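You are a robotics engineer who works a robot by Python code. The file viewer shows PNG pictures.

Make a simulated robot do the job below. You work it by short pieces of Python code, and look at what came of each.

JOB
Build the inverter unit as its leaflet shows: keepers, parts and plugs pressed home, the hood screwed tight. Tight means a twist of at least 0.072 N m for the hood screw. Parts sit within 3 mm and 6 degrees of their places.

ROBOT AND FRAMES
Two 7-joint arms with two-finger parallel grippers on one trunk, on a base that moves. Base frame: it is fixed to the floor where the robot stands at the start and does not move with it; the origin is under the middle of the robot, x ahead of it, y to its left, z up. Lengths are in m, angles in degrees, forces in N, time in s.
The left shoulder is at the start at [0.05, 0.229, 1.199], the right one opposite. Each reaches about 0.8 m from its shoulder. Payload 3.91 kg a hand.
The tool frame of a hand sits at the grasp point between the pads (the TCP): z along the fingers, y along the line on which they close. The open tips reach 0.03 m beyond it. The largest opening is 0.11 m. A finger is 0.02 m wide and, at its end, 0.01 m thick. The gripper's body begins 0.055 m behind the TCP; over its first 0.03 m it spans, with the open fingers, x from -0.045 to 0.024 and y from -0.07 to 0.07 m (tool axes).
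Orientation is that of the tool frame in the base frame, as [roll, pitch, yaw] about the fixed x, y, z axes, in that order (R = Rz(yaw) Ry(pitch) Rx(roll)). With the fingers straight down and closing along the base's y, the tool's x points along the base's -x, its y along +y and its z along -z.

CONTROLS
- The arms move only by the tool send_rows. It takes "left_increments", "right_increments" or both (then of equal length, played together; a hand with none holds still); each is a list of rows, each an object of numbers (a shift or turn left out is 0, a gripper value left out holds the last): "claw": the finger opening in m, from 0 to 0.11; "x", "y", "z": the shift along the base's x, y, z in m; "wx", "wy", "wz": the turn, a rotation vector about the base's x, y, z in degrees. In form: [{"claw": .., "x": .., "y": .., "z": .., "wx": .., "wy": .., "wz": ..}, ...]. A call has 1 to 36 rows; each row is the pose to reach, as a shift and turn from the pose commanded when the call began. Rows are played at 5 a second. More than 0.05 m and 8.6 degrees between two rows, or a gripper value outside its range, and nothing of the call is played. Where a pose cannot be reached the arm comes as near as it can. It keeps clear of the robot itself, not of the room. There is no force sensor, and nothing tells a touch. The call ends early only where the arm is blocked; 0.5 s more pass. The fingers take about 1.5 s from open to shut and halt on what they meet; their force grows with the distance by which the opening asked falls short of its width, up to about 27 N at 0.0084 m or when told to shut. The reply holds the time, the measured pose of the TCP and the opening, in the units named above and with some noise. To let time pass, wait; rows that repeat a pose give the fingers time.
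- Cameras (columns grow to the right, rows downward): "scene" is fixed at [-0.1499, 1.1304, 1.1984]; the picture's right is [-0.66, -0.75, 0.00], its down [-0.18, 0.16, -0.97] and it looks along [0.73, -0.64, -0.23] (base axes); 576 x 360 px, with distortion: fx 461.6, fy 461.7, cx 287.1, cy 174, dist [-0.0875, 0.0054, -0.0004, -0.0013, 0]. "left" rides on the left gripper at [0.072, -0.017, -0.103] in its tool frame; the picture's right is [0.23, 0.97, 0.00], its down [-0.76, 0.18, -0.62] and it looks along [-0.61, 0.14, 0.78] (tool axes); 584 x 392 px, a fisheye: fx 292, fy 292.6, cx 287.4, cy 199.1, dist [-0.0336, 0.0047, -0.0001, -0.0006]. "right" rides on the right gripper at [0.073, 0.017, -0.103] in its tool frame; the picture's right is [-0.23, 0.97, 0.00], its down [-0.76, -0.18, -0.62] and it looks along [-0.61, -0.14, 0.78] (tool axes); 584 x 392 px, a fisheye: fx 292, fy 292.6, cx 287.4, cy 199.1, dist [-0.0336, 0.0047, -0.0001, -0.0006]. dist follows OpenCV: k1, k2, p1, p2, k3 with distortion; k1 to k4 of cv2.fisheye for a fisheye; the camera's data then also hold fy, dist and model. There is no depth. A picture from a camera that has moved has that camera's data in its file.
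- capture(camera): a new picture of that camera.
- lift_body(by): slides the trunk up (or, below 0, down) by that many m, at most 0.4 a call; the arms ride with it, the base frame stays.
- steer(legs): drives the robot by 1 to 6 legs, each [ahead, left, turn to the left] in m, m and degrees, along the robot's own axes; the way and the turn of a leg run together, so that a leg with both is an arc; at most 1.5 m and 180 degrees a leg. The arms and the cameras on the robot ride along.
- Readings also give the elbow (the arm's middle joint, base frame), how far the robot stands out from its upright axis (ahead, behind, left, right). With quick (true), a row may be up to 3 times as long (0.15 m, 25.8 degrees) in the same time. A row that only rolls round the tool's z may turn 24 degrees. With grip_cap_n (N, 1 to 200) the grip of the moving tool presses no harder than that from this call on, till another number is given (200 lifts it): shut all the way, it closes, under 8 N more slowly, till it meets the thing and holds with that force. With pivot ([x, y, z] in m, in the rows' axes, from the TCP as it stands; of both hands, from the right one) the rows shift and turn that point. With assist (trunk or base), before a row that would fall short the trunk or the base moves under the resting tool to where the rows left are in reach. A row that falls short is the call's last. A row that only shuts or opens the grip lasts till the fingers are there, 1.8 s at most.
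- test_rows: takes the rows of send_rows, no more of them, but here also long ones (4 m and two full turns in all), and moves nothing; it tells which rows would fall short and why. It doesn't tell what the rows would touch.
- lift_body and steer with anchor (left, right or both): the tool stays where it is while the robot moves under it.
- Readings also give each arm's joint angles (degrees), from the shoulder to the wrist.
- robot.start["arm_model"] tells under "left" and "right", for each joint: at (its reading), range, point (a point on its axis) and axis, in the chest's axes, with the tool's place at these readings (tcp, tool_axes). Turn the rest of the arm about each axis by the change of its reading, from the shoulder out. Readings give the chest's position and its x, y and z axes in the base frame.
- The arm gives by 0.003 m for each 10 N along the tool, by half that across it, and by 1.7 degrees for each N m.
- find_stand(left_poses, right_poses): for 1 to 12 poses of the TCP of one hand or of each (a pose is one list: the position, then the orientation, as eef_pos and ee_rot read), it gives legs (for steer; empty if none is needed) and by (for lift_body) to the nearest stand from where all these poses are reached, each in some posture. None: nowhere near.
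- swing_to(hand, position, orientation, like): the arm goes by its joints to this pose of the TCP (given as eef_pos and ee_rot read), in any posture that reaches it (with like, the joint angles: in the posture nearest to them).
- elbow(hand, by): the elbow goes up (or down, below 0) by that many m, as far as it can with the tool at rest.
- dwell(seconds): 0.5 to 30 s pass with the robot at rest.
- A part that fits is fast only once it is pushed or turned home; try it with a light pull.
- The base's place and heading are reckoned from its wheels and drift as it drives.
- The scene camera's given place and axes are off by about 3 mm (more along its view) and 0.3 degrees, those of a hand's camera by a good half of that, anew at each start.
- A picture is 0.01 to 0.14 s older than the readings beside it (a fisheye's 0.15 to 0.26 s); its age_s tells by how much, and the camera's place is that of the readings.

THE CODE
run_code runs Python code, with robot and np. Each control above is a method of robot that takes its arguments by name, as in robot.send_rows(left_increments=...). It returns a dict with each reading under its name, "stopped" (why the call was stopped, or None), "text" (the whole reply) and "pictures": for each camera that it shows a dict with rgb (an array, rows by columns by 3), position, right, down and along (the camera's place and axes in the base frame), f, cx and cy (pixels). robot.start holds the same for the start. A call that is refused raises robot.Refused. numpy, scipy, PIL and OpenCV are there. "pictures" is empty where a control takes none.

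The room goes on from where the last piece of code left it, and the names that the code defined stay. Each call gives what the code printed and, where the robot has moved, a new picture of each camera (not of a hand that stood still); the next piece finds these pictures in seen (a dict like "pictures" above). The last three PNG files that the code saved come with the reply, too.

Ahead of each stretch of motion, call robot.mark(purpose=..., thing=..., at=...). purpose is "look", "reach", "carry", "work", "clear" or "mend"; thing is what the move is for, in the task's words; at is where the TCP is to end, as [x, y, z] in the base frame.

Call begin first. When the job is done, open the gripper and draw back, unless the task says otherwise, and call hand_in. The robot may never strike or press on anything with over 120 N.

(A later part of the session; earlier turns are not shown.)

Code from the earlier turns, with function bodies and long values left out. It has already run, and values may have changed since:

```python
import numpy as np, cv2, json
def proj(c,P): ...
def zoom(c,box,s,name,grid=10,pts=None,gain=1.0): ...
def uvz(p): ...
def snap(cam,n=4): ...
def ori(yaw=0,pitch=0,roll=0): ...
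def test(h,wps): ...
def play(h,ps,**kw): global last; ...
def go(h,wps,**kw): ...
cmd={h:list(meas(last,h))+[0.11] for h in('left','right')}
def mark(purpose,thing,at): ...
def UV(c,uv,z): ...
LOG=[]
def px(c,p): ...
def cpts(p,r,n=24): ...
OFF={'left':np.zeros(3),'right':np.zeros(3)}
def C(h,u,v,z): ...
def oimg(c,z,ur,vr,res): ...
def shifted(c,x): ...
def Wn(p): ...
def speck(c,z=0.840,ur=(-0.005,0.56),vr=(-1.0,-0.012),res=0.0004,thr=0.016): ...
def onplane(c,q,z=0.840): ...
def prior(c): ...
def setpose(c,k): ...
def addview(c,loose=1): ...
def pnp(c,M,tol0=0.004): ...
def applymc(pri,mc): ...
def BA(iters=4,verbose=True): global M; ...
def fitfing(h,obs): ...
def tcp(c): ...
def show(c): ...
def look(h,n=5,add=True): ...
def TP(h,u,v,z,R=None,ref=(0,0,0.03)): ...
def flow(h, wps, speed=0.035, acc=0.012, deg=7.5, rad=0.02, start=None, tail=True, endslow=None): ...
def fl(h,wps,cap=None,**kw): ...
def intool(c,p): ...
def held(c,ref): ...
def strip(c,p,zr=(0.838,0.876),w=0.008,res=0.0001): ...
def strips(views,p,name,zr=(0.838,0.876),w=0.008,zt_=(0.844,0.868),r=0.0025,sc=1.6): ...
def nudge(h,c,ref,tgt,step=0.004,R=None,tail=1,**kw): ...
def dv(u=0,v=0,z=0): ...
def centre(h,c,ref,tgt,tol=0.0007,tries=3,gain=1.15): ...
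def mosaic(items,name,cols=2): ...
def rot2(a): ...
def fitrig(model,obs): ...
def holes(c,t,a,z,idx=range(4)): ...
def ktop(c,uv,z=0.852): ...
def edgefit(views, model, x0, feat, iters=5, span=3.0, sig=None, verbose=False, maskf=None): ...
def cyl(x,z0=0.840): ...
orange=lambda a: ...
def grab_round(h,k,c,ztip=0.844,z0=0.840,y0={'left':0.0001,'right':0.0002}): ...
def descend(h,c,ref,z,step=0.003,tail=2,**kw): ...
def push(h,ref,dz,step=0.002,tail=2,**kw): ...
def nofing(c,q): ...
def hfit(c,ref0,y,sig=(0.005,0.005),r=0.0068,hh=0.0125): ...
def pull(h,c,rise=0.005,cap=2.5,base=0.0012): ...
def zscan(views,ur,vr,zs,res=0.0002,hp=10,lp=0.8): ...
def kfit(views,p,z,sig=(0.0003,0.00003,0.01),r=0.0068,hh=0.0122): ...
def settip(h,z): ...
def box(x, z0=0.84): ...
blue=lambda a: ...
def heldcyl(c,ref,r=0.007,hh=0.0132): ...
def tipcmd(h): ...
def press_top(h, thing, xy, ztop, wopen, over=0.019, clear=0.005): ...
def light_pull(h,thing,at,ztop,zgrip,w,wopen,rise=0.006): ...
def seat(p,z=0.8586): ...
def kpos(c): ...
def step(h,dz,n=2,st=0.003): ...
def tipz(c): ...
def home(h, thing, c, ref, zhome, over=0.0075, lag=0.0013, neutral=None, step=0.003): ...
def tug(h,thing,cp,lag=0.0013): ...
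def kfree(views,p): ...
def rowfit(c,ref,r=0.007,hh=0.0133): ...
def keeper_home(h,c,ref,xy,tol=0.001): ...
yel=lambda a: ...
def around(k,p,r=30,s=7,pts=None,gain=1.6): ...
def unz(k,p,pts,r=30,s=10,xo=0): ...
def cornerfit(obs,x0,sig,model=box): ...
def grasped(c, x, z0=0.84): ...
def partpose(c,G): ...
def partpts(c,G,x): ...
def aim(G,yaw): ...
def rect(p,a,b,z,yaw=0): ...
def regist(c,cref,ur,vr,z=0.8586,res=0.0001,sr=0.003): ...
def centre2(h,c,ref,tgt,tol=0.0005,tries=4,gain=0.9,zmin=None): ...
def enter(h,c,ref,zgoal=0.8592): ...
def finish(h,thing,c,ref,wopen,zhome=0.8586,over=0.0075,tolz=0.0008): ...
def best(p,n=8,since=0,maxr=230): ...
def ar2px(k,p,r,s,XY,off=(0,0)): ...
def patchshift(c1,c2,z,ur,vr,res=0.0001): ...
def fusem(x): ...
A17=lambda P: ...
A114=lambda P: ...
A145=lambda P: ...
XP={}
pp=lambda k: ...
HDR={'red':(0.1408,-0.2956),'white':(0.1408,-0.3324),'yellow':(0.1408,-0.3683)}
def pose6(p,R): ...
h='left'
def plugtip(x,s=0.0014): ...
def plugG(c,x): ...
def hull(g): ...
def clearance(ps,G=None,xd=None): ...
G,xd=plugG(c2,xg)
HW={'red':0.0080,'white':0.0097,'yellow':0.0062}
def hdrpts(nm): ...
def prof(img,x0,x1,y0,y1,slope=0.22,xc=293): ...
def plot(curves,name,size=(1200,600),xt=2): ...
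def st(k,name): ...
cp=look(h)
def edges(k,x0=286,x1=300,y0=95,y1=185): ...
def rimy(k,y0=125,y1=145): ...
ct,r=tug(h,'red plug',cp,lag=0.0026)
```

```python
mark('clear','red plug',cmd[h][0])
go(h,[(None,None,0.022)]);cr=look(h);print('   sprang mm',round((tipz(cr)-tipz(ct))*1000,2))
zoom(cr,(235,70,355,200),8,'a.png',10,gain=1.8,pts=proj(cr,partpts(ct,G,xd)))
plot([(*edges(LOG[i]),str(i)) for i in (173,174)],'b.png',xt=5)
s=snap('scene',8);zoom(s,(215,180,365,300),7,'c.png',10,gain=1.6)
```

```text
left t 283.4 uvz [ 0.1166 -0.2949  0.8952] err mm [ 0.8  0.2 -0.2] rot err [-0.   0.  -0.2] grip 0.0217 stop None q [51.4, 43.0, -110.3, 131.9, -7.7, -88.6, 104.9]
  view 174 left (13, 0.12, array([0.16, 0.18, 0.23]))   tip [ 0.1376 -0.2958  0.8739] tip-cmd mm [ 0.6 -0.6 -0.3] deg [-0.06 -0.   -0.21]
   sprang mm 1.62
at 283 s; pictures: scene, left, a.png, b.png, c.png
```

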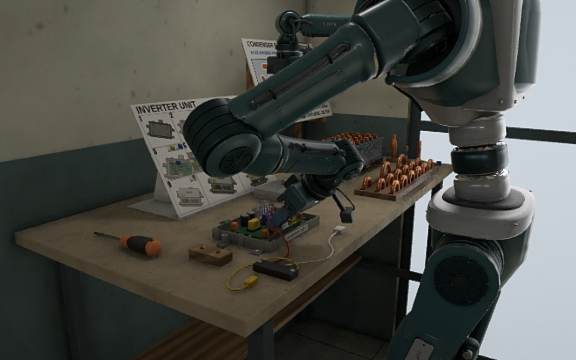

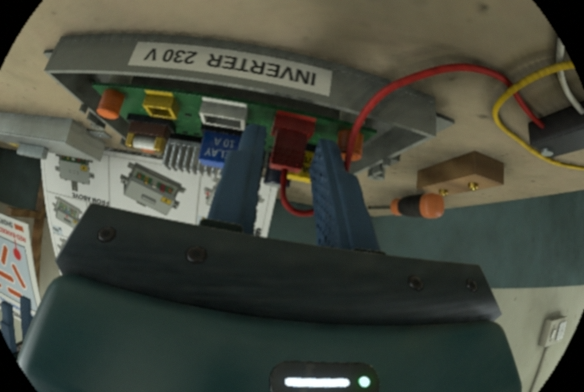

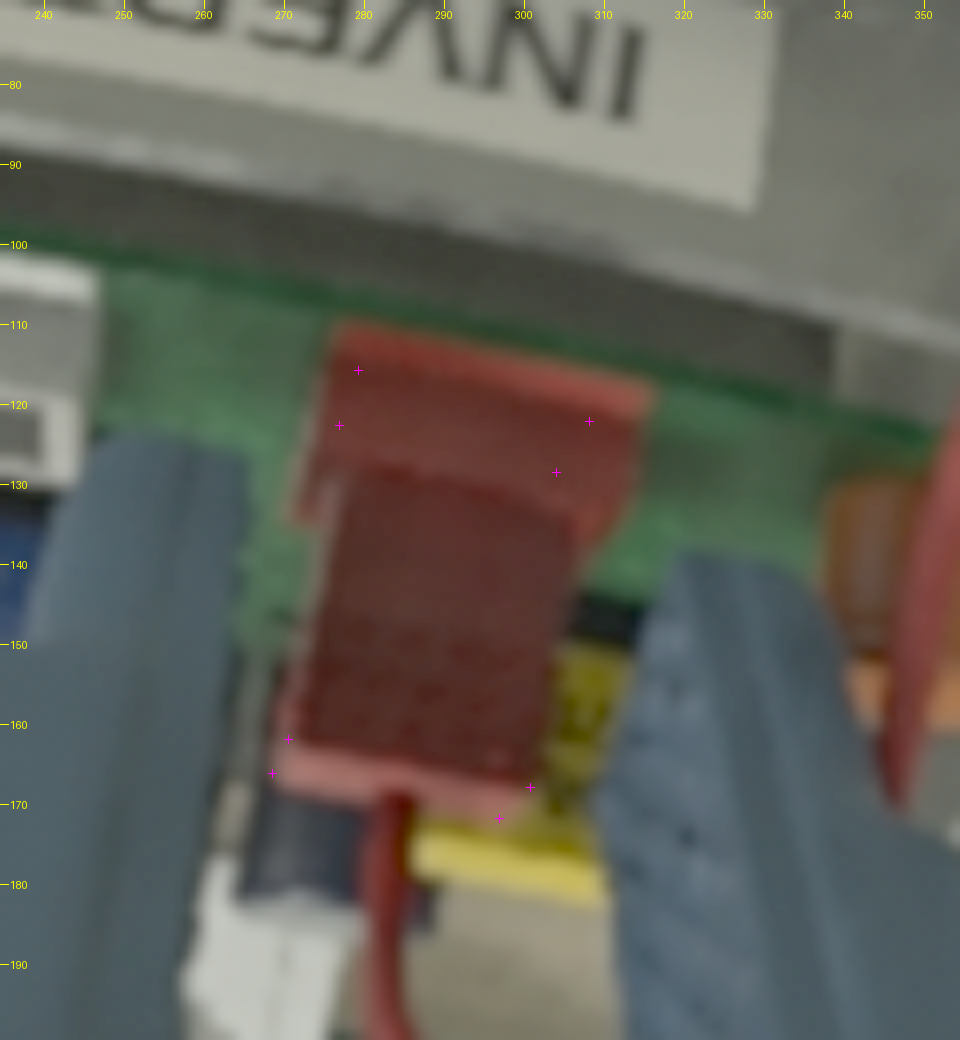

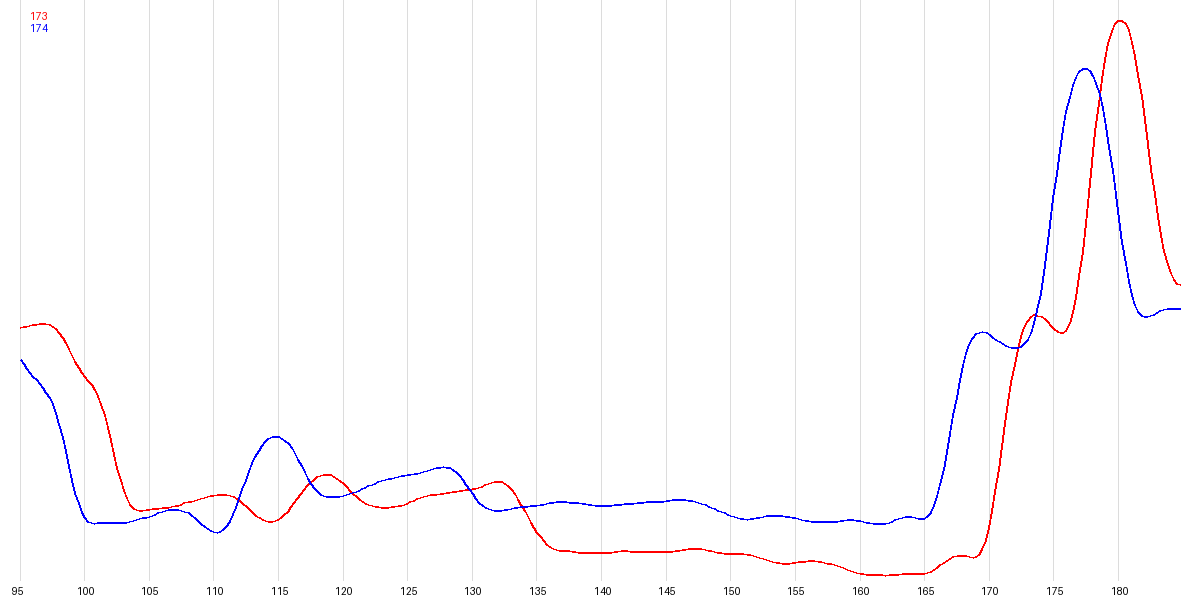

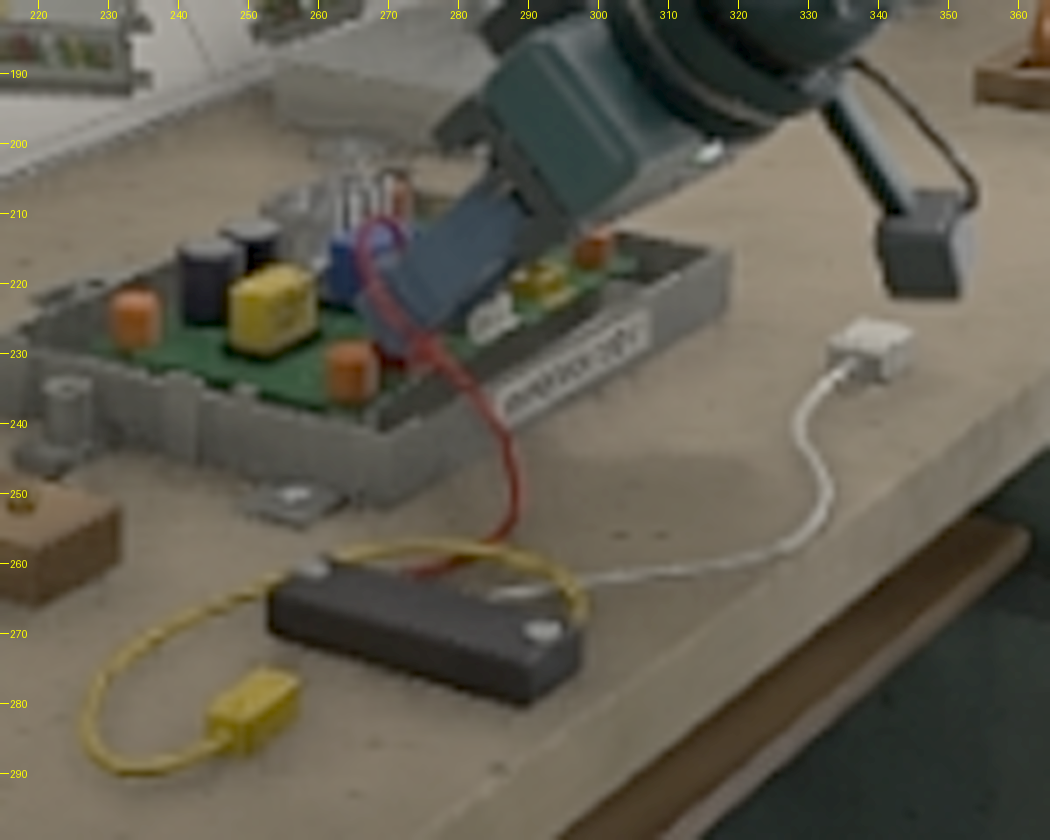

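```python
x=XP['white'];Rp=ori(90+np.degrees(x[2]),-45);OFF['left']=dv(0.001,-0.0003,-0.0014)
pg=TP(h,*plugtip(x,0.0018),0.8503,Rp);p0=cmd[h][0].copy()
pr=p0+cmd[h][1].apply([0,0,-0.05])
wp=[(pr,None,None),(pg+dv(z=0.05),Rp,0.028),(pg,Rp,0.028)]
ps=flow(h,wp,speed=0.035,acc=0.012,rad=0.014);clearance(ps[::2]);test(h,wp)
mark('clear','red plug',pr)
k=3;print(uvz(ps[k][0]),uvz(pr))
mark('reach','white plug',pg)
play(h,ps+[ps[-1]])
cg=look(h)
zoom(cg,(235,90,355,210),8,'a.png',10,gain=1.4,pts=proj(cg,box(XP['white'])))
```

```text
finger [ 0.122 -0.273  0.875] body [ 0.052 -0.225  0.925]  cam [-0.013 -0.311  0.926]
finger [ 0.092 -0.277  0.9  ] body [ 0.021 -0.229  0.951]  cam [-0.04  -0.319  0.958]
finger [ 0.079 -0.292  0.895] body [ 0.009 -0.247  0.949]  cam [-0.035 -0.341  0.978]
finger [ 0.066 -0.308  0.891] body [-0.002 -0.265  0.949]  cam [-0.026 -0.359  0.997]
finger [ 0.054 -0.326  0.89 ] body [-0.012 -0.284  0.951]  cam [-0.014 -0.372  1.015]
finger [ 0.057 -0.33   0.89 ] body [ 0.026 -0.252  0.952]  cam [ 0.    -0.379  1.03 ]
finger [ 0.045 -0.347  0.888] body [ 0.01  -0.265  0.943]  cam [ 0.016 -0.38   1.04 ]
finger [ 0.034 -0.366  0.888] body [-0.006 -0.282  0.936]  cam [ 0.031 -0.378  1.046]
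finger [ 0.024 -0.385  0.89 ] body [-0.022 -0.301  0.932]  cam [ 0.044 -0.371  1.047]
finger [ 0.053 -0.4    0.89 ] body [ 0.104 -0.311  0.926]  cam [ 0.054 -0.362  1.04 ]
finger [ 0.053 -0.4    0.855] body [ 0.104 -0.311  0.891]  cam [ 0.054 -0.363  1.004]
finger [ 0.053 -0.4    0.844] body [ 0.104 -0.311  0.88 ]  cam [ 0.054 -0.363  0.993]
every row is in reach
[ 0.0763 -0.3036  0.93  ] [ 0.0804 -0.2948  0.9307]
left t 288.5 uvz [ 0.0392 -0.3867  0.8708] err mm [ 0.9 -0.5 -2.1] rot err [ 0.3  0.2 -0.2] grip 0.028 stop None q [19.6, 49.2, -69.7, 124.1, 52.4, -41.4, 154.3]
  view 175 left (22, 0.09, array([0.27, 0.4 , 0.35]))   tip [ 0.0414 -0.4081  0.8504] tip-cmd mm [ 1.8 -0.7 -1.3] deg [ 0.2  -0.06 -0.05]
at 289 s; pictures: scene, left, a.png
```

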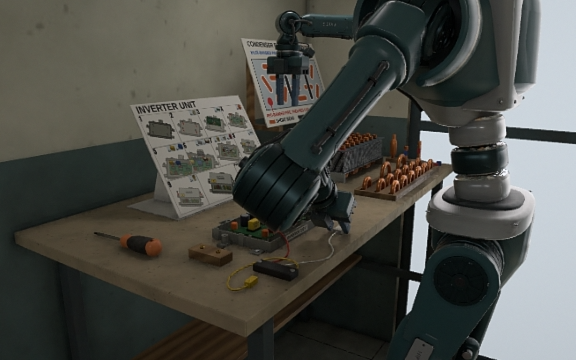

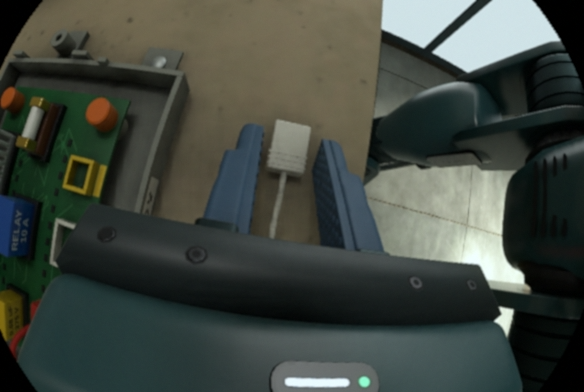

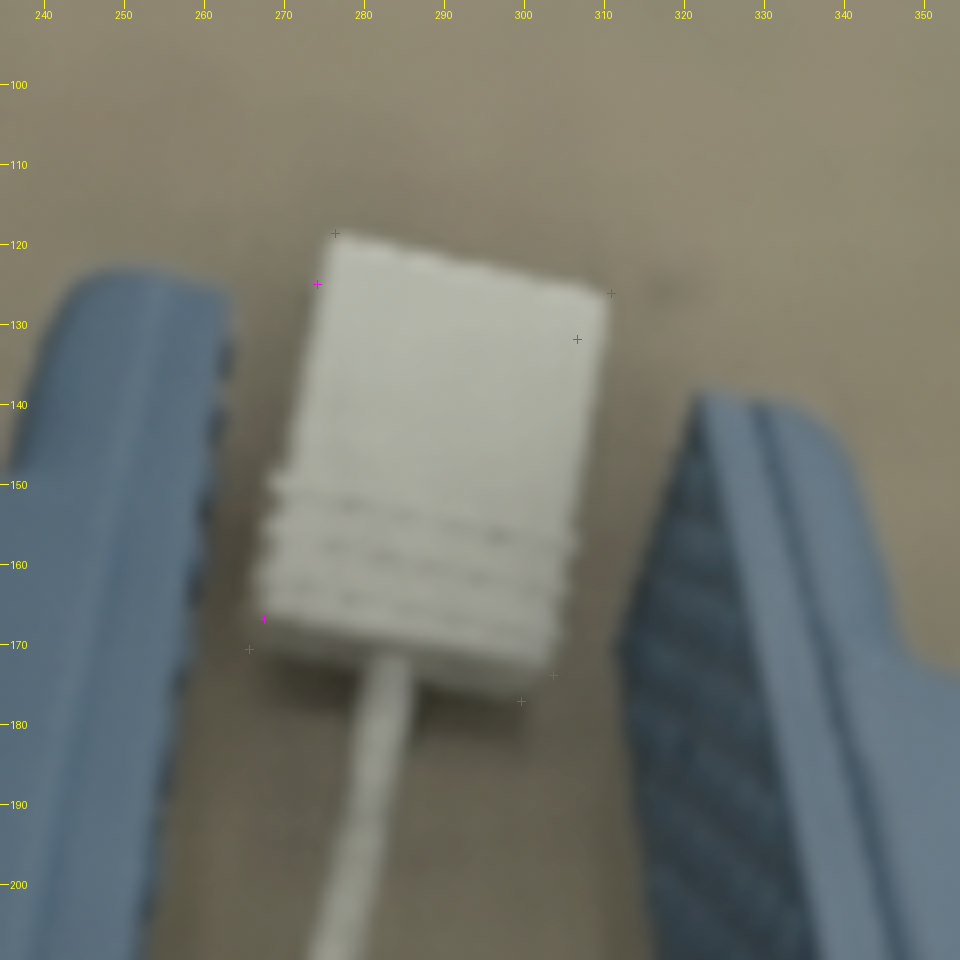

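```python
XP['white']=cornerfit([(cg,[(276,118.2),(310.7,125.6),(267.3,165.8),(303.2,172.8)]),(LOG[114],A114([(455,121),(588,124),(477,316),(606,328),(620,88),(634,285)]))],XP['white'],[0.003,0.003,0.1,0.001,0.001,0.0005])
x=XP['white'];d=np.r_[plugtip(x,0.0015),0.8494]-held(cg,[0,0,0.03]);print(d)
go(h,[(cmd[h][0]+dv(*d),None,0.023),(None,None,0.0),(None,None,None)])
c2=look(h)
zoom(c2,(245,100,345,200),9,'a.png',5,gain=1.4,pts=proj(c2,box(XP['white'])))
```

```text
[ 0.0409 -0.4096  0.0647  0.0092  0.013   0.0102] 3.7 1.12
[-5.51287986e-04  2.52436772e-05 -1.00000000e-03]
left t 289.4 uvz [ 0.0385 -0.3876  0.8725] err mm [ 0.8 -1.4  0.6] rot err [ 0.3  0.2 -0.2] grip 0.0178 stop None q [19.4, 49.4, -69.7, 124.3, 52.1, -41.4, 154.5]
  view 176 left (22, 0.09, array([0.3 , 0.38, 0.36]))   tip [ 0.04   -0.4078  0.8504] tip-cmd mm [ 0.9 -0.5 -0.3] deg [ 0.22 -0.09 -0.02]
at 289 s; pictures: scene, left, a.png
```

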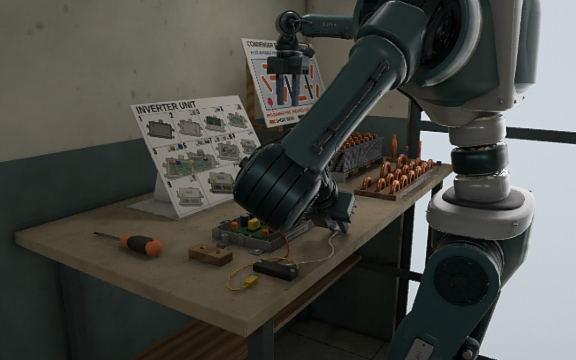

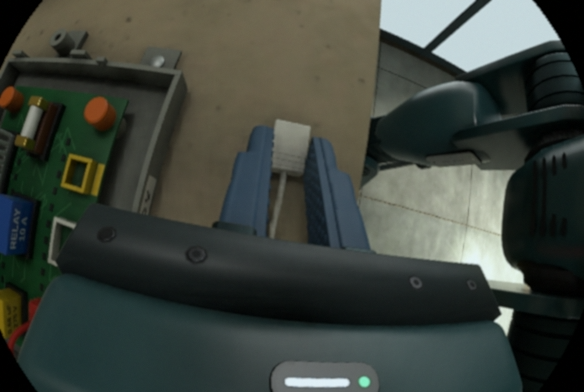

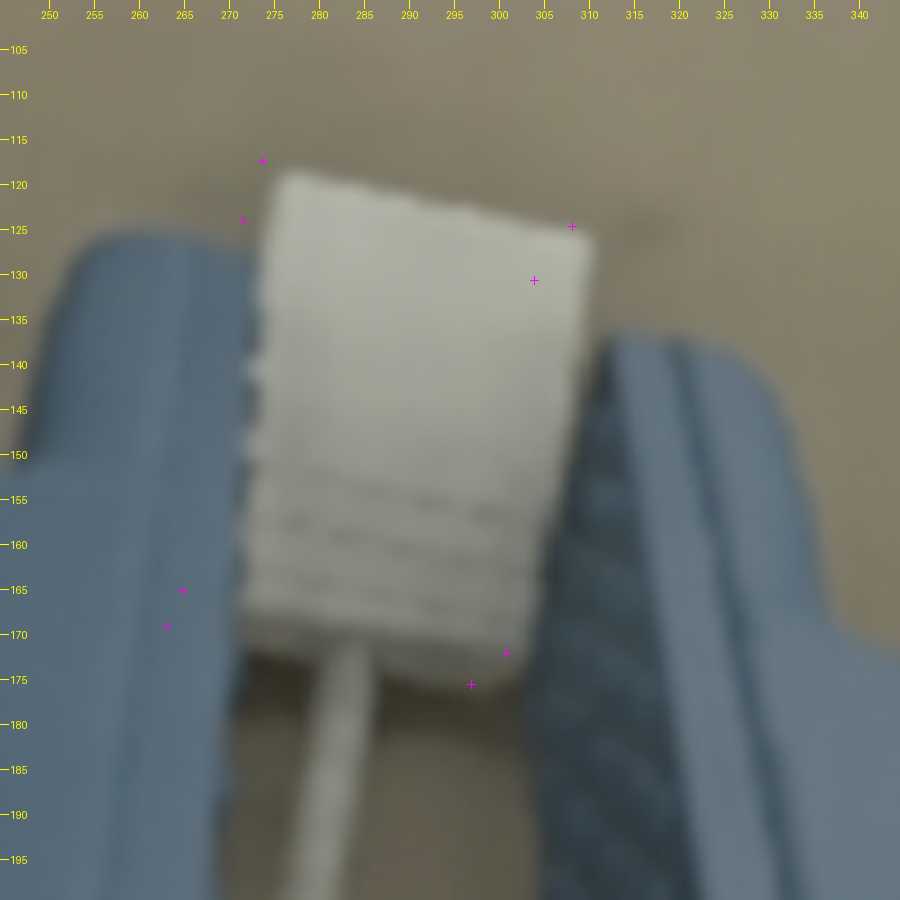

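```python
xg=cornerfit([(c2,[(275.8,118.0),(310.4,125.4),(302.8,172.2)])],XP['white'],[0.001,0.001,0.004,0.0002,0.0002,0.0001])
G,xd=plugG(c2,xg);ref=G[0];print(ref*1000)
HDR['white']=(0.1413,-0.3326);HDR['yellow']=(0.1413,-0.3685)
def hdrpts(nm,z=0.8653): return np.r_[rect(HDR[nm],0.0056,HW[nm],z,0.1),rect(HDR[nm],0.0081,HW[nm]+0.0025,z,0.1)]
OFF['left']=dv(0.0,-0.0009,-0.0012)
Rt=aim(G,0.1);p0=cmd[h][0].copy();pt=TP(h,*HDR['white'],0.8715,Rt,ref)
wp=[(p0+dv(u=0.005,v=0.012,z=0.04),None,None),(pt+dv(z=0.024),Rt,None),(pt,Rt,None)]
ps=flow(h,wp,speed=0.035,acc=0.012,rad=0.012);clearance(ps[::3],G,xd)
mark('carry','white plug',pt)
play(h,ps+[ps[-1]])
c=look(h);print(partpose(c,G))
zoom(c,(235,70,355,200),8,'a.png',10,gain=1.2,pts=np.r_[proj(c,partpts(c,G,xd)),proj(c,hdrpts('white'))])
```

```text
[ 0.0398 -0.4097  0.0631  0.0093  0.0129  0.0102] 3.6 0.34
[ 6.71708535  0.30557594 44.15899553]
finger [ 0.048 -0.397  0.854] body [ 0.105 -0.308  0.89 ] part [ 0.05  -0.418  0.852] cam [ 0.055 -0.36   1.004]
finger [ 0.036 -0.379  0.881] body [-0.015 -0.295  0.922] part [ 0.043 -0.4    0.877] cam [ 0.052 -0.365  1.038]
finger [ 0.055 -0.36   0.882] body [ 0.015 -0.276  0.932] part [ 0.059 -0.382  0.874] cam [ 0.037 -0.382  1.037]
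finger [ 0.078 -0.343  0.886] body [ 0.044 -0.264  0.947] part [ 0.079 -0.363  0.874] cam [ 0.02  -0.391  1.025]
finger [ 0.086 -0.34   0.889] body [ 0.016 -0.296  0.948] part [ 0.102 -0.346  0.878] cam [ 0.004 -0.387  1.004]
finger [ 0.109 -0.325  0.895] body [ 0.038 -0.277  0.949] part [ 0.126 -0.332  0.887] cam [-0.005 -0.372  0.978]
finger [ 0.129 -0.314  0.902] body [ 0.058 -0.263  0.952] part [ 0.146 -0.323  0.894] cam [-0.006 -0.35   0.953]
finger [ 0.13 -0.34  0.88] body [ 0.059 -0.402  0.93 ] part [ 0.136 -0.341  0.873] cam [-0.006 -0.349  0.93 ]
left t 294.3 uvz [ 0.1139 -0.3315  0.9075] err mm [-0.8  0.5 -1.1] rot err [-0.3  0.   0. ] grip 0.0178 stop None q [53.4, 34.1, -110.4, 131.3, -3.5, -96.3, 106.6]
  view 177 left (28, 0.13, array([0.13, 0.22, 0.18]))   tip [ 0.1349 -0.3328  0.8866] tip-cmd mm [-1.1 -0.8 -0.9] deg [-0.24 -0.06 -0.06]
(array([ 0.1402, -0.3326,  0.8718]), array([-0.24, -0.06,  0.04]))
at 294 s; pictures: scene, left, a.png
```

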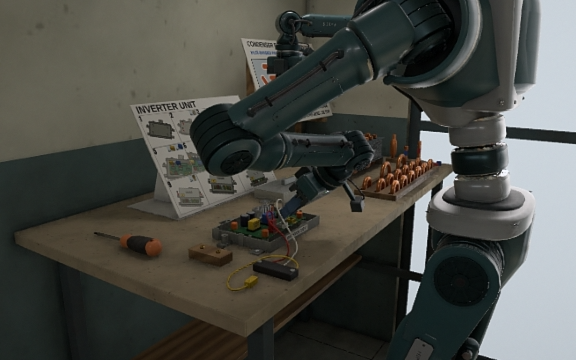

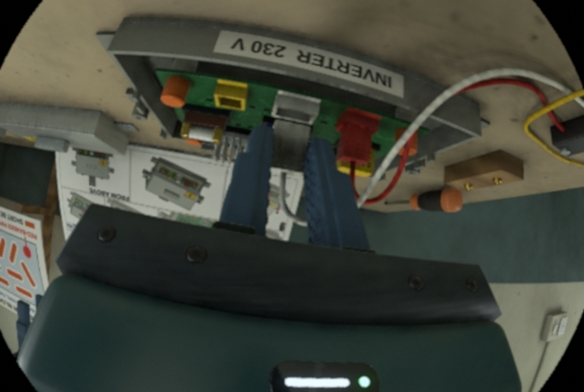

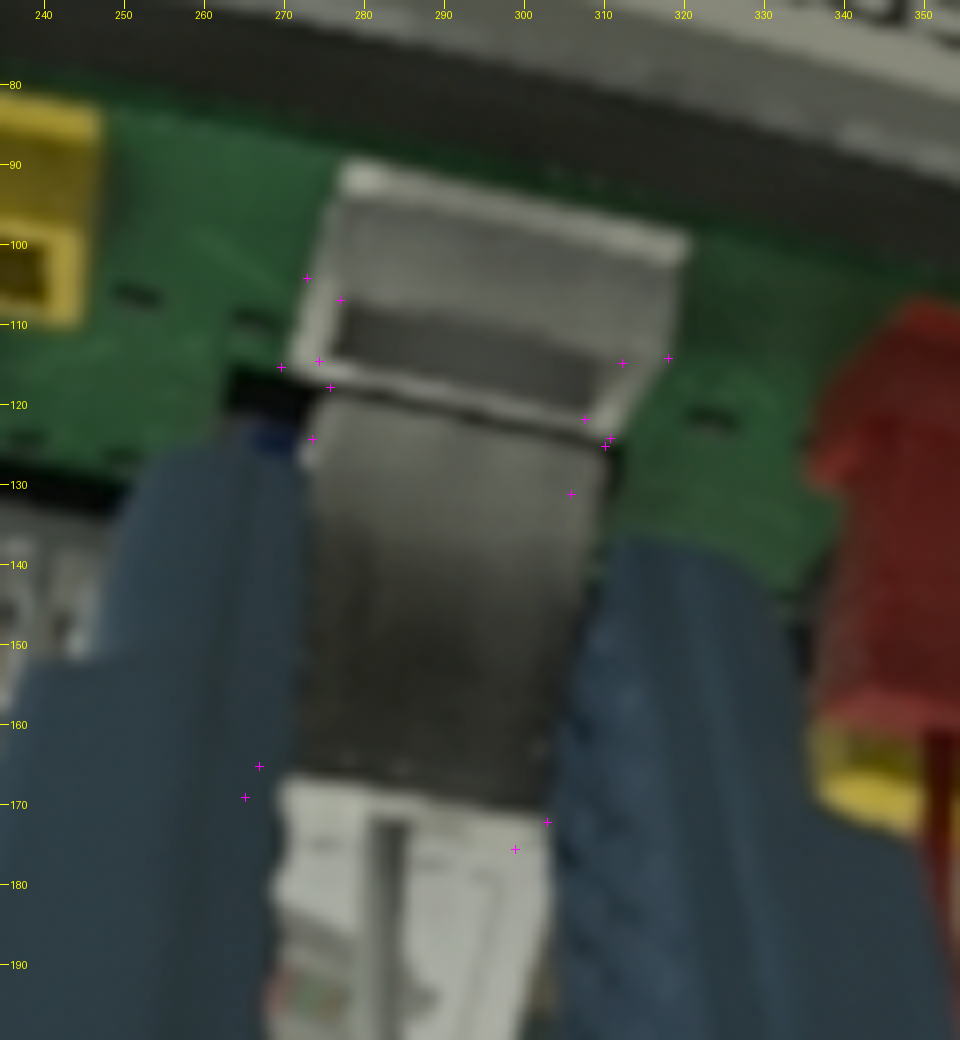

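```python
HDR['white']=(0.1412,-0.3324)
mark('carry','white plug',TP(h,*HDR['white'],0.859,None,ref))
c,e=centre2(h,c,ref,(*HDR['white'],0.8668),tol=0.0006,tries=3,gain=0.7);print(partpose(c,G))
zoom(c,(235,70,355,200),8,'a.png',10,gain=1.2,pts=np.r_[proj(c,partpts(c,G,xd)),proj(c,hdrpts('white'))])
```

```text
left t 295.2 uvz [ 0.1171 -0.3305  0.9017] err mm [ 1.4  1.3 -1.9] rot err [-0.3  0.   0. ] grip 0.0178 stop None q [53.2, 34.4, -110.6, 130.2, -4.0, -95.1, 106.7]
  view 178 left (23, 0.17, array([0.13, 0.23, 0.21]))   tip [ 0.1374 -0.3312  0.8807] tip-cmd mm [ 0.4  0.6 -1.7] deg [-0.27  0.02 -0.05]
   miss mm [ 1.5  1.4 -0.8]
left t 295.9 uvz [ 0.1151 -0.3327  0.9021] err mm [ 0.5  0.1 -1.5] rot err [-0.3  0.   0. ] grip 0.0178 stop None q [53.0, 34.0, -110.4, 130.1, -3.9, -95.4, 106.7]
  view 179 left (25, 0.17, array([0.13, 0.17, 0.19]))   tip [ 0.1369 -0.3334  0.8809] tip-cmd mm [ 0.9 -0.6 -1.5] deg [-0.23 -0.   -0.  ]
   miss mm [ 1.  -0.7 -0.6]
left t 296.6 uvz [ 0.1142 -0.3319  0.9031] err mm [ 0.3  0.4 -0.5] rot err [-0.3  0.   0. ] grip 0.0178 stop None q [52.9, 34.1, -110.5, 130.4, -4.0, -95.7, 106.7]
  view 180 left (22, 0.14, array([0.14, 0.2 , 0.21]))   tip [ 0.1354 -0.3333  0.8819] tip-cmd mm [ 0.1 -1.  -0.5] deg [-0.29 -0.05 -0.06]
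   miss mm [-0.5 -0.6  0.4]
(array([ 0.1407, -0.333 ,  0.8672]), array([-0.29, -0.05,  0.04]))
at 297 s; pictures: scene, left, a.png
```

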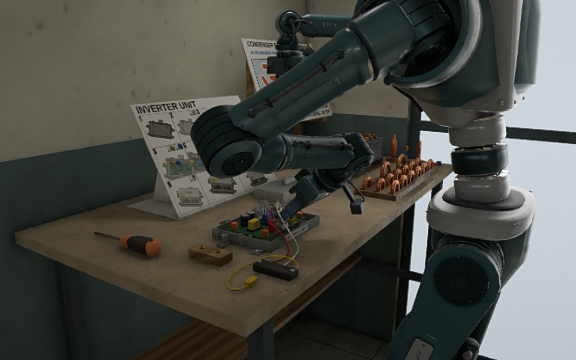

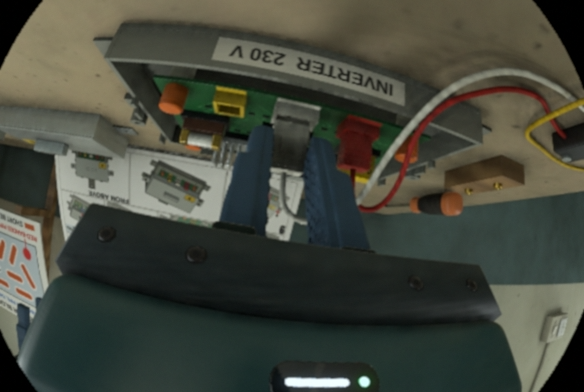

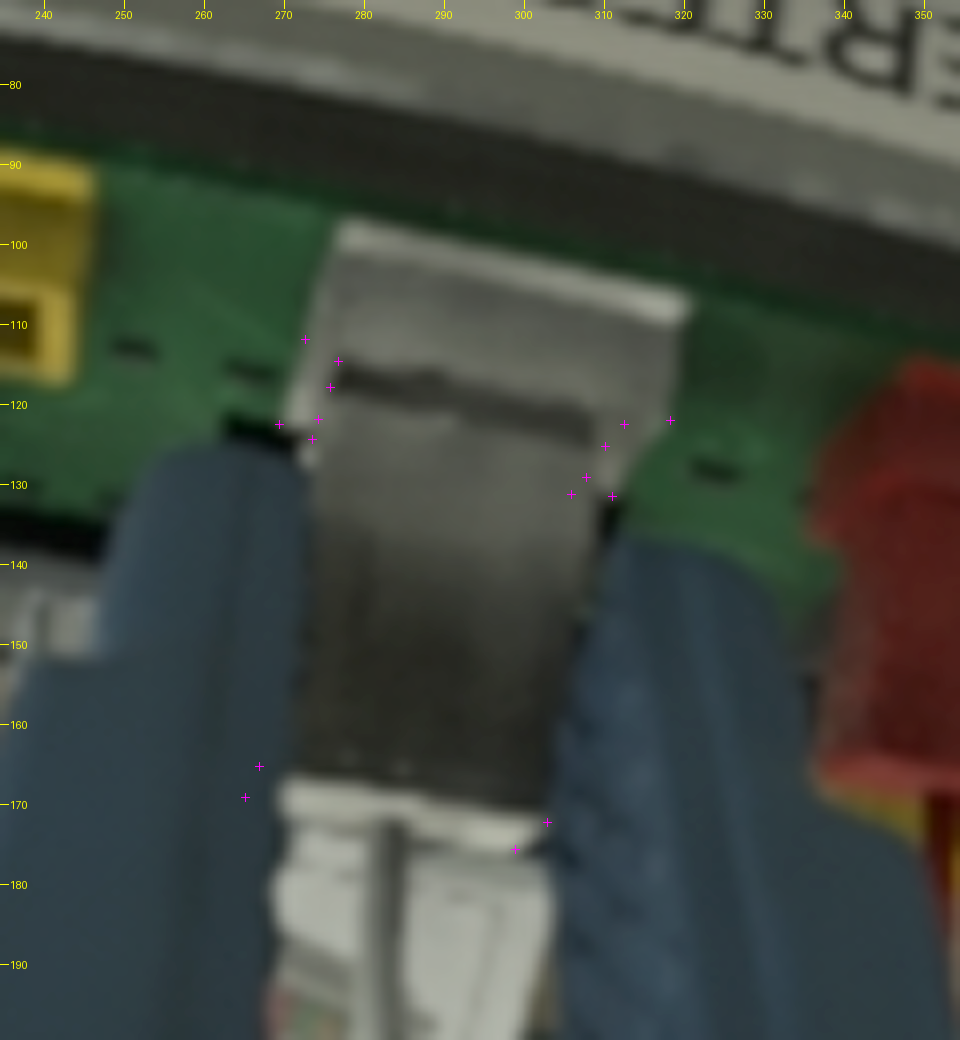

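```python
go(h,[(cmd[h][0]+dv(0.0003,0.0002,-0.0055),None,None,0.0015),(None,None,None),(None,None,None)])
c=look(h);print(partpose(c,G))
zoom(c,(235,70,355,200),8,'a.png',10,gain=1.2,pts=np.r_[proj(c,partpts(c,G,xd)),proj(c,hdrpts('white'))])
plot([(*edges(LOG[i]),str(i)) for i in (180,len(LOG)-1)],'b.png',xt=5)
```

```text
left t 297.9 uvz [ 0.1141 -0.3309  0.898 ] err mm [-0.1  1.2 -0.1] rot err [-0.1 -0.5  0.2] grip 0.0178 stop None q [53.1, 33.8, -111.6, 129.5, -4.8, -95.2, 107.7]
  view 181 left (21, 0.16, array([0.11, 0.16, 0.15]))   tip [ 0.1361 -0.3323  0.8778] tip-cmd mm [ 0.5 -0.2  0.9] deg [-0.26 -0.5  -0.07]
(array([ 0.1415, -0.3321,  0.8631]), array([-0.26, -0.5 ,  0.03]))
at 298 s; pictures: scene, left, a.png, b.png
```

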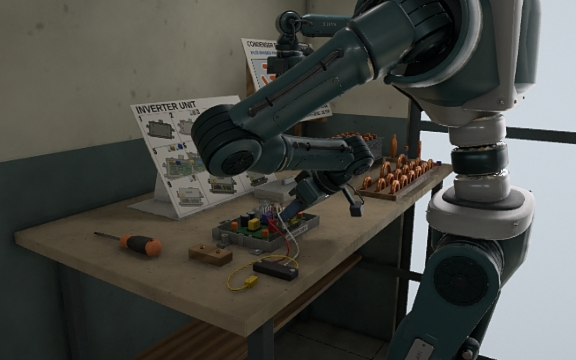

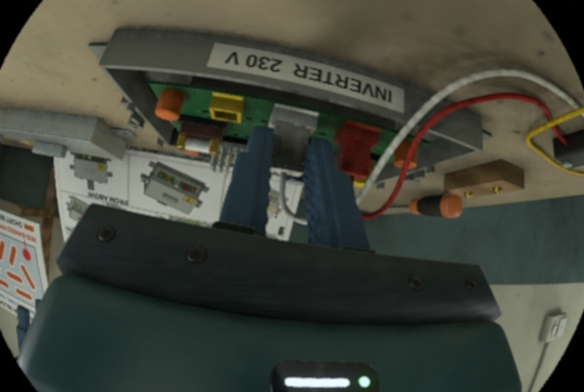

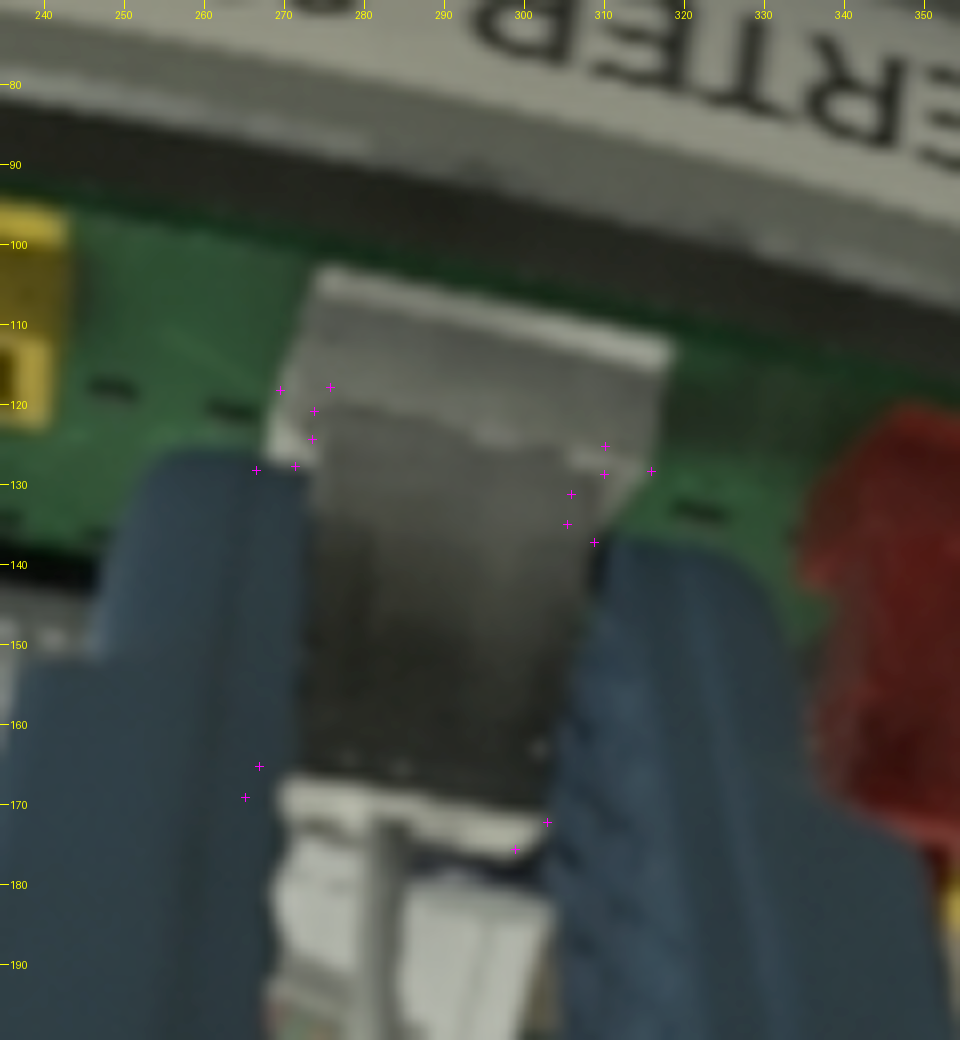

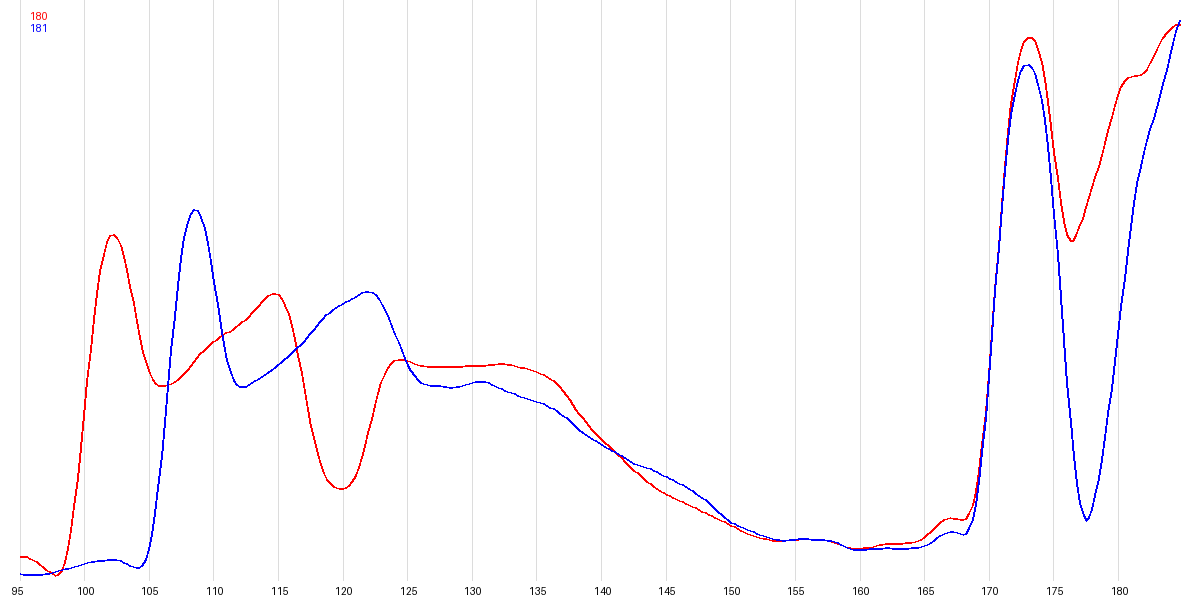

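```python
mark('work','white plug',cmd[h][0]+dv(0,0,-0.005))
go(h,[(cmd[h][0]+dv(-0.0002,-0.0002,-0.0065),None,None,0.0022),(None,None,None),(None,None,None)])
c=look(h);print(partpose(c,G),rimy(c,118,140))
if held(c,ref)[2]<0.8615:
    go(h,[(cmd[h][0]+dv(0,0,-0.008),None,None,0.0027),(None,None,None),(None,None,None)])
    cp=look(h);print(partpose(cp,G),rimy(cp,118,140))
    zoom(cp,(235,70,355,200),8,'a.png',10,gain=1.2,pts=np.r_[proj(cp,partpts(cp,G,xd)),proj(cp,hdrpts('white'))])
plot([(*edges(LOG[i]),str(i)) for i in range(180,len(LOG))],'b.png',xt=5)
```

```text
left t 299.0 uvz [ 0.1145 -0.3319  0.8946] err mm [0.5 0.4 3. ] rot err [-0.1 -0.7 -0. ] grip 0.0178 stop None q [52.6, 33.7, -111.8, 128.7, -5.5, -94.8, 107.9]
  view 182 left (20, 0.14, array([0.12, 0.14, 0.16]))   tip [ 0.1361 -0.3326  0.8734] tip-cmd mm [ 0.7 -0.2  2.9] deg [-0.19 -0.72  0.05]
(array([ 0.1416, -0.3323,  0.8587]), array([-0.19, -0.72,  0.15])) 118.25
left t 300.1 uvz [ 0.1139 -0.3324  0.8924] err mm [-0.1 -0.1  8.8] rot err [ 0.3 -1.9  0.3] grip 0.0178 stop None q [51.8, 33.3, -112.2, 128.0, -7.4, -95.2, 108.3]
  view 183 left (19, 0.13, array([0.11, 0.13, 0.16]))   tip [ 0.1359 -0.3326  0.8717] tip-cmd mm [ 0.6 -0.3  9.2] deg [-0.23 -1.85  0.31]
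(array([ 0.1417, -0.3323,  0.8571]), array([-0.23, -1.85,  0.41])) 121.5
at 300 s; pictures: scene, left, a.png, b.png
```

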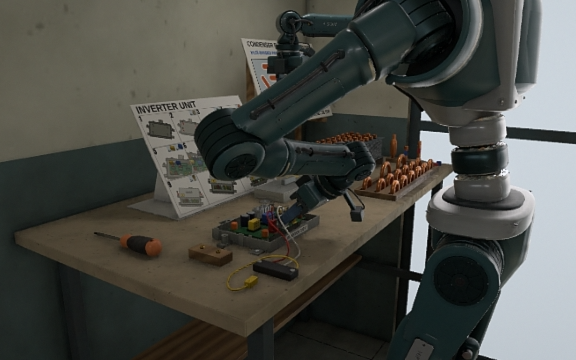

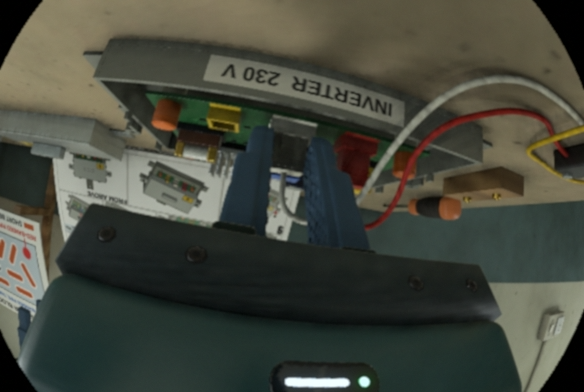

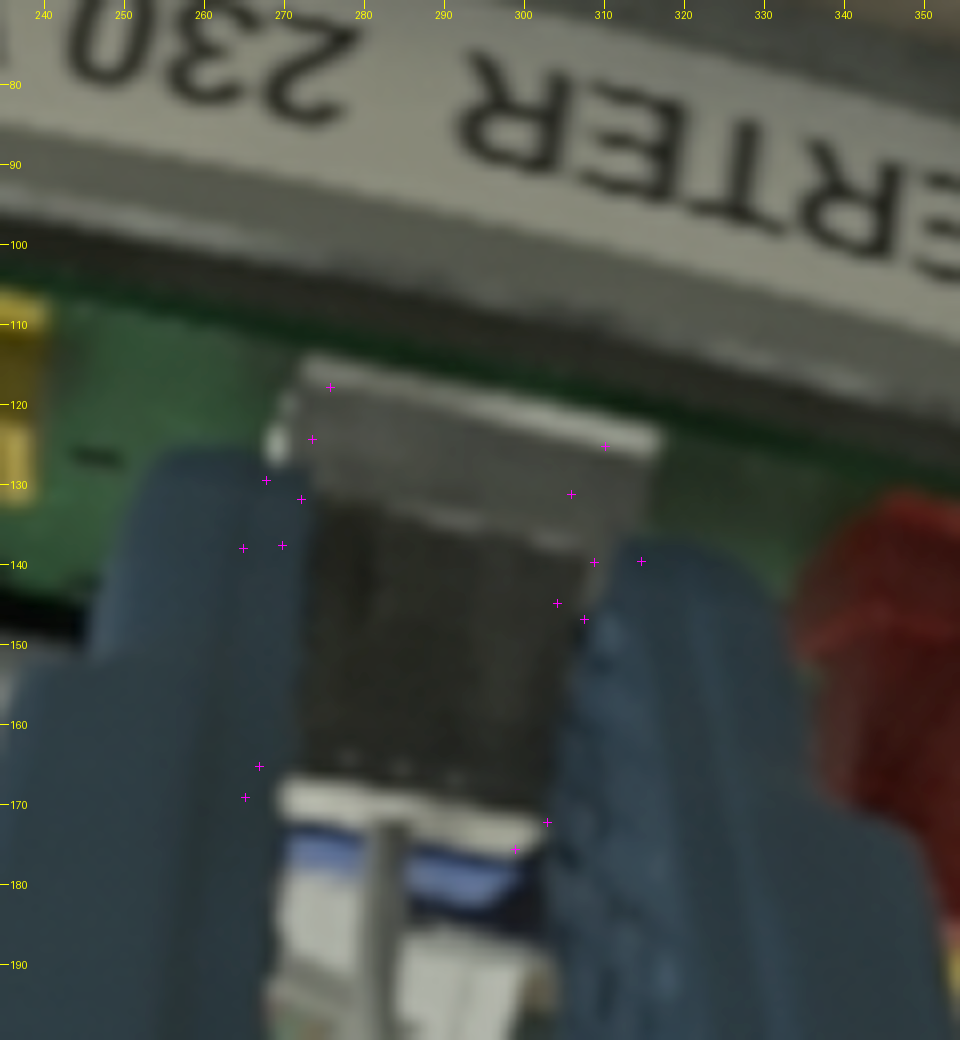

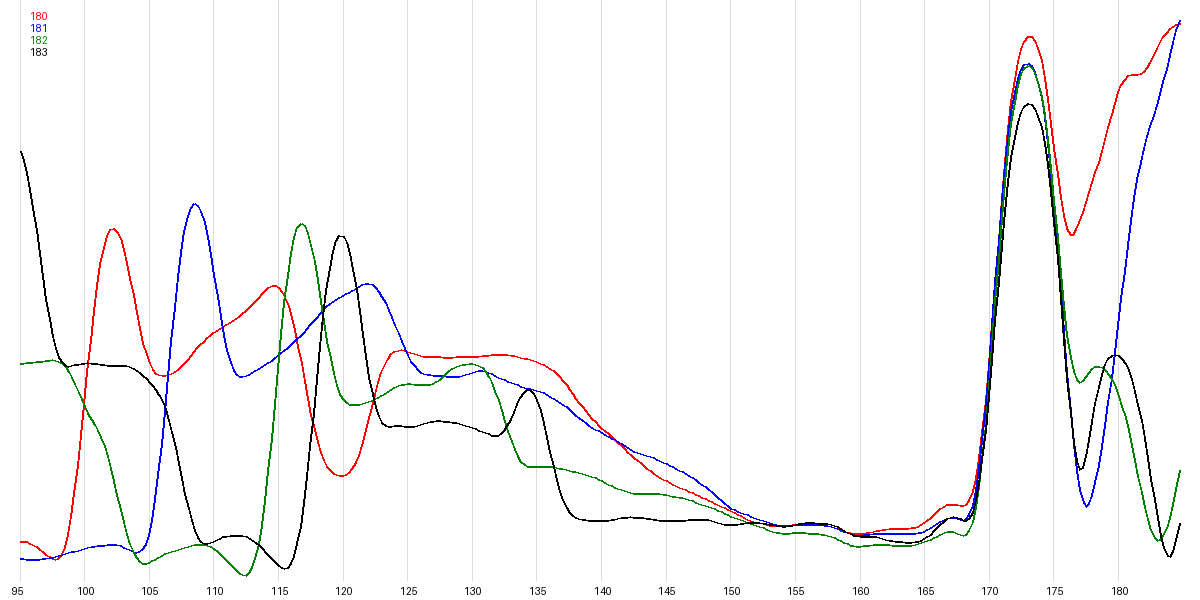

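```python
ct,r=tug(h,'white plug',cp,lag=0.0027);print(partpose(ct,G),rimy(cp,128,145),rimy(ct,128,145))
if rimy(cp,128,145)-rimy(ct,128,145)<1.6:
    mark('clear','white plug',cmd[h][0])
    go(h,[(None,None,0.025)]);cr=look(h);print('   sprang mm',round((tipz(cr)-tipz(ct))*1000,2))
    zoom(cr,(235,70,355,200),8,'a.png',10,gain=1.2,pts=proj(cr,partpts(ct,G,xd)))
plot([(*edges(LOG[i]),str(i)) for i in range(183,len(LOG))],'b.png',xt=5)
s=snap('scene',8);zoom(s,(215,180,365,300),7,'c.png',10,gain=1.6,pts=proj(s,box(XP['yellow'])))
```

```text
left t 301.6 uvz [ 0.1147 -0.3316  0.894 ] err mm [ 0.7  0.7 -1.8] rot err [0.1 0.2 0. ] grip 0.0178 stop None q [52.4, 33.7, -111.2, 128.8, -4.6, -94.7, 107.0]
  view 184 left (20, 0.1, array([0.13, 0.14, 0.16]))   tip [ 0.1357 -0.3326  0.8725] tip-cmd mm [ 0.4 -0.3 -2.2] deg [ 0.15  0.03 -0.24]
   tug: hand rose mm 0.8
(array([ 0.141 , -0.3323,  0.8577]), array([ 0.15,  0.03, -0.14])) 136.0 135.0
left t 302.2 uvz [ 0.1145 -0.334   0.8956] err mm [ 0.5 -1.7 -0.2] rot err [-0.2 -0.4 -0.2] grip 0.025 stop None q [52.4, 33.8, -111.1, 128.9, -5.0, -94.5, 107.2]
  view 185 left (24, 0.19, array([0.12, 0.14, 0.16]))   tip [ 0.1363 -0.3341  0.8742] tip-cmd mm [ 0.9 -1.8 -0.5] deg [-0.3  -0.1  -0.26]
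   sprang mm 1.74
at 302 s; pictures: scene, left, a.png, b.png, c.png
```

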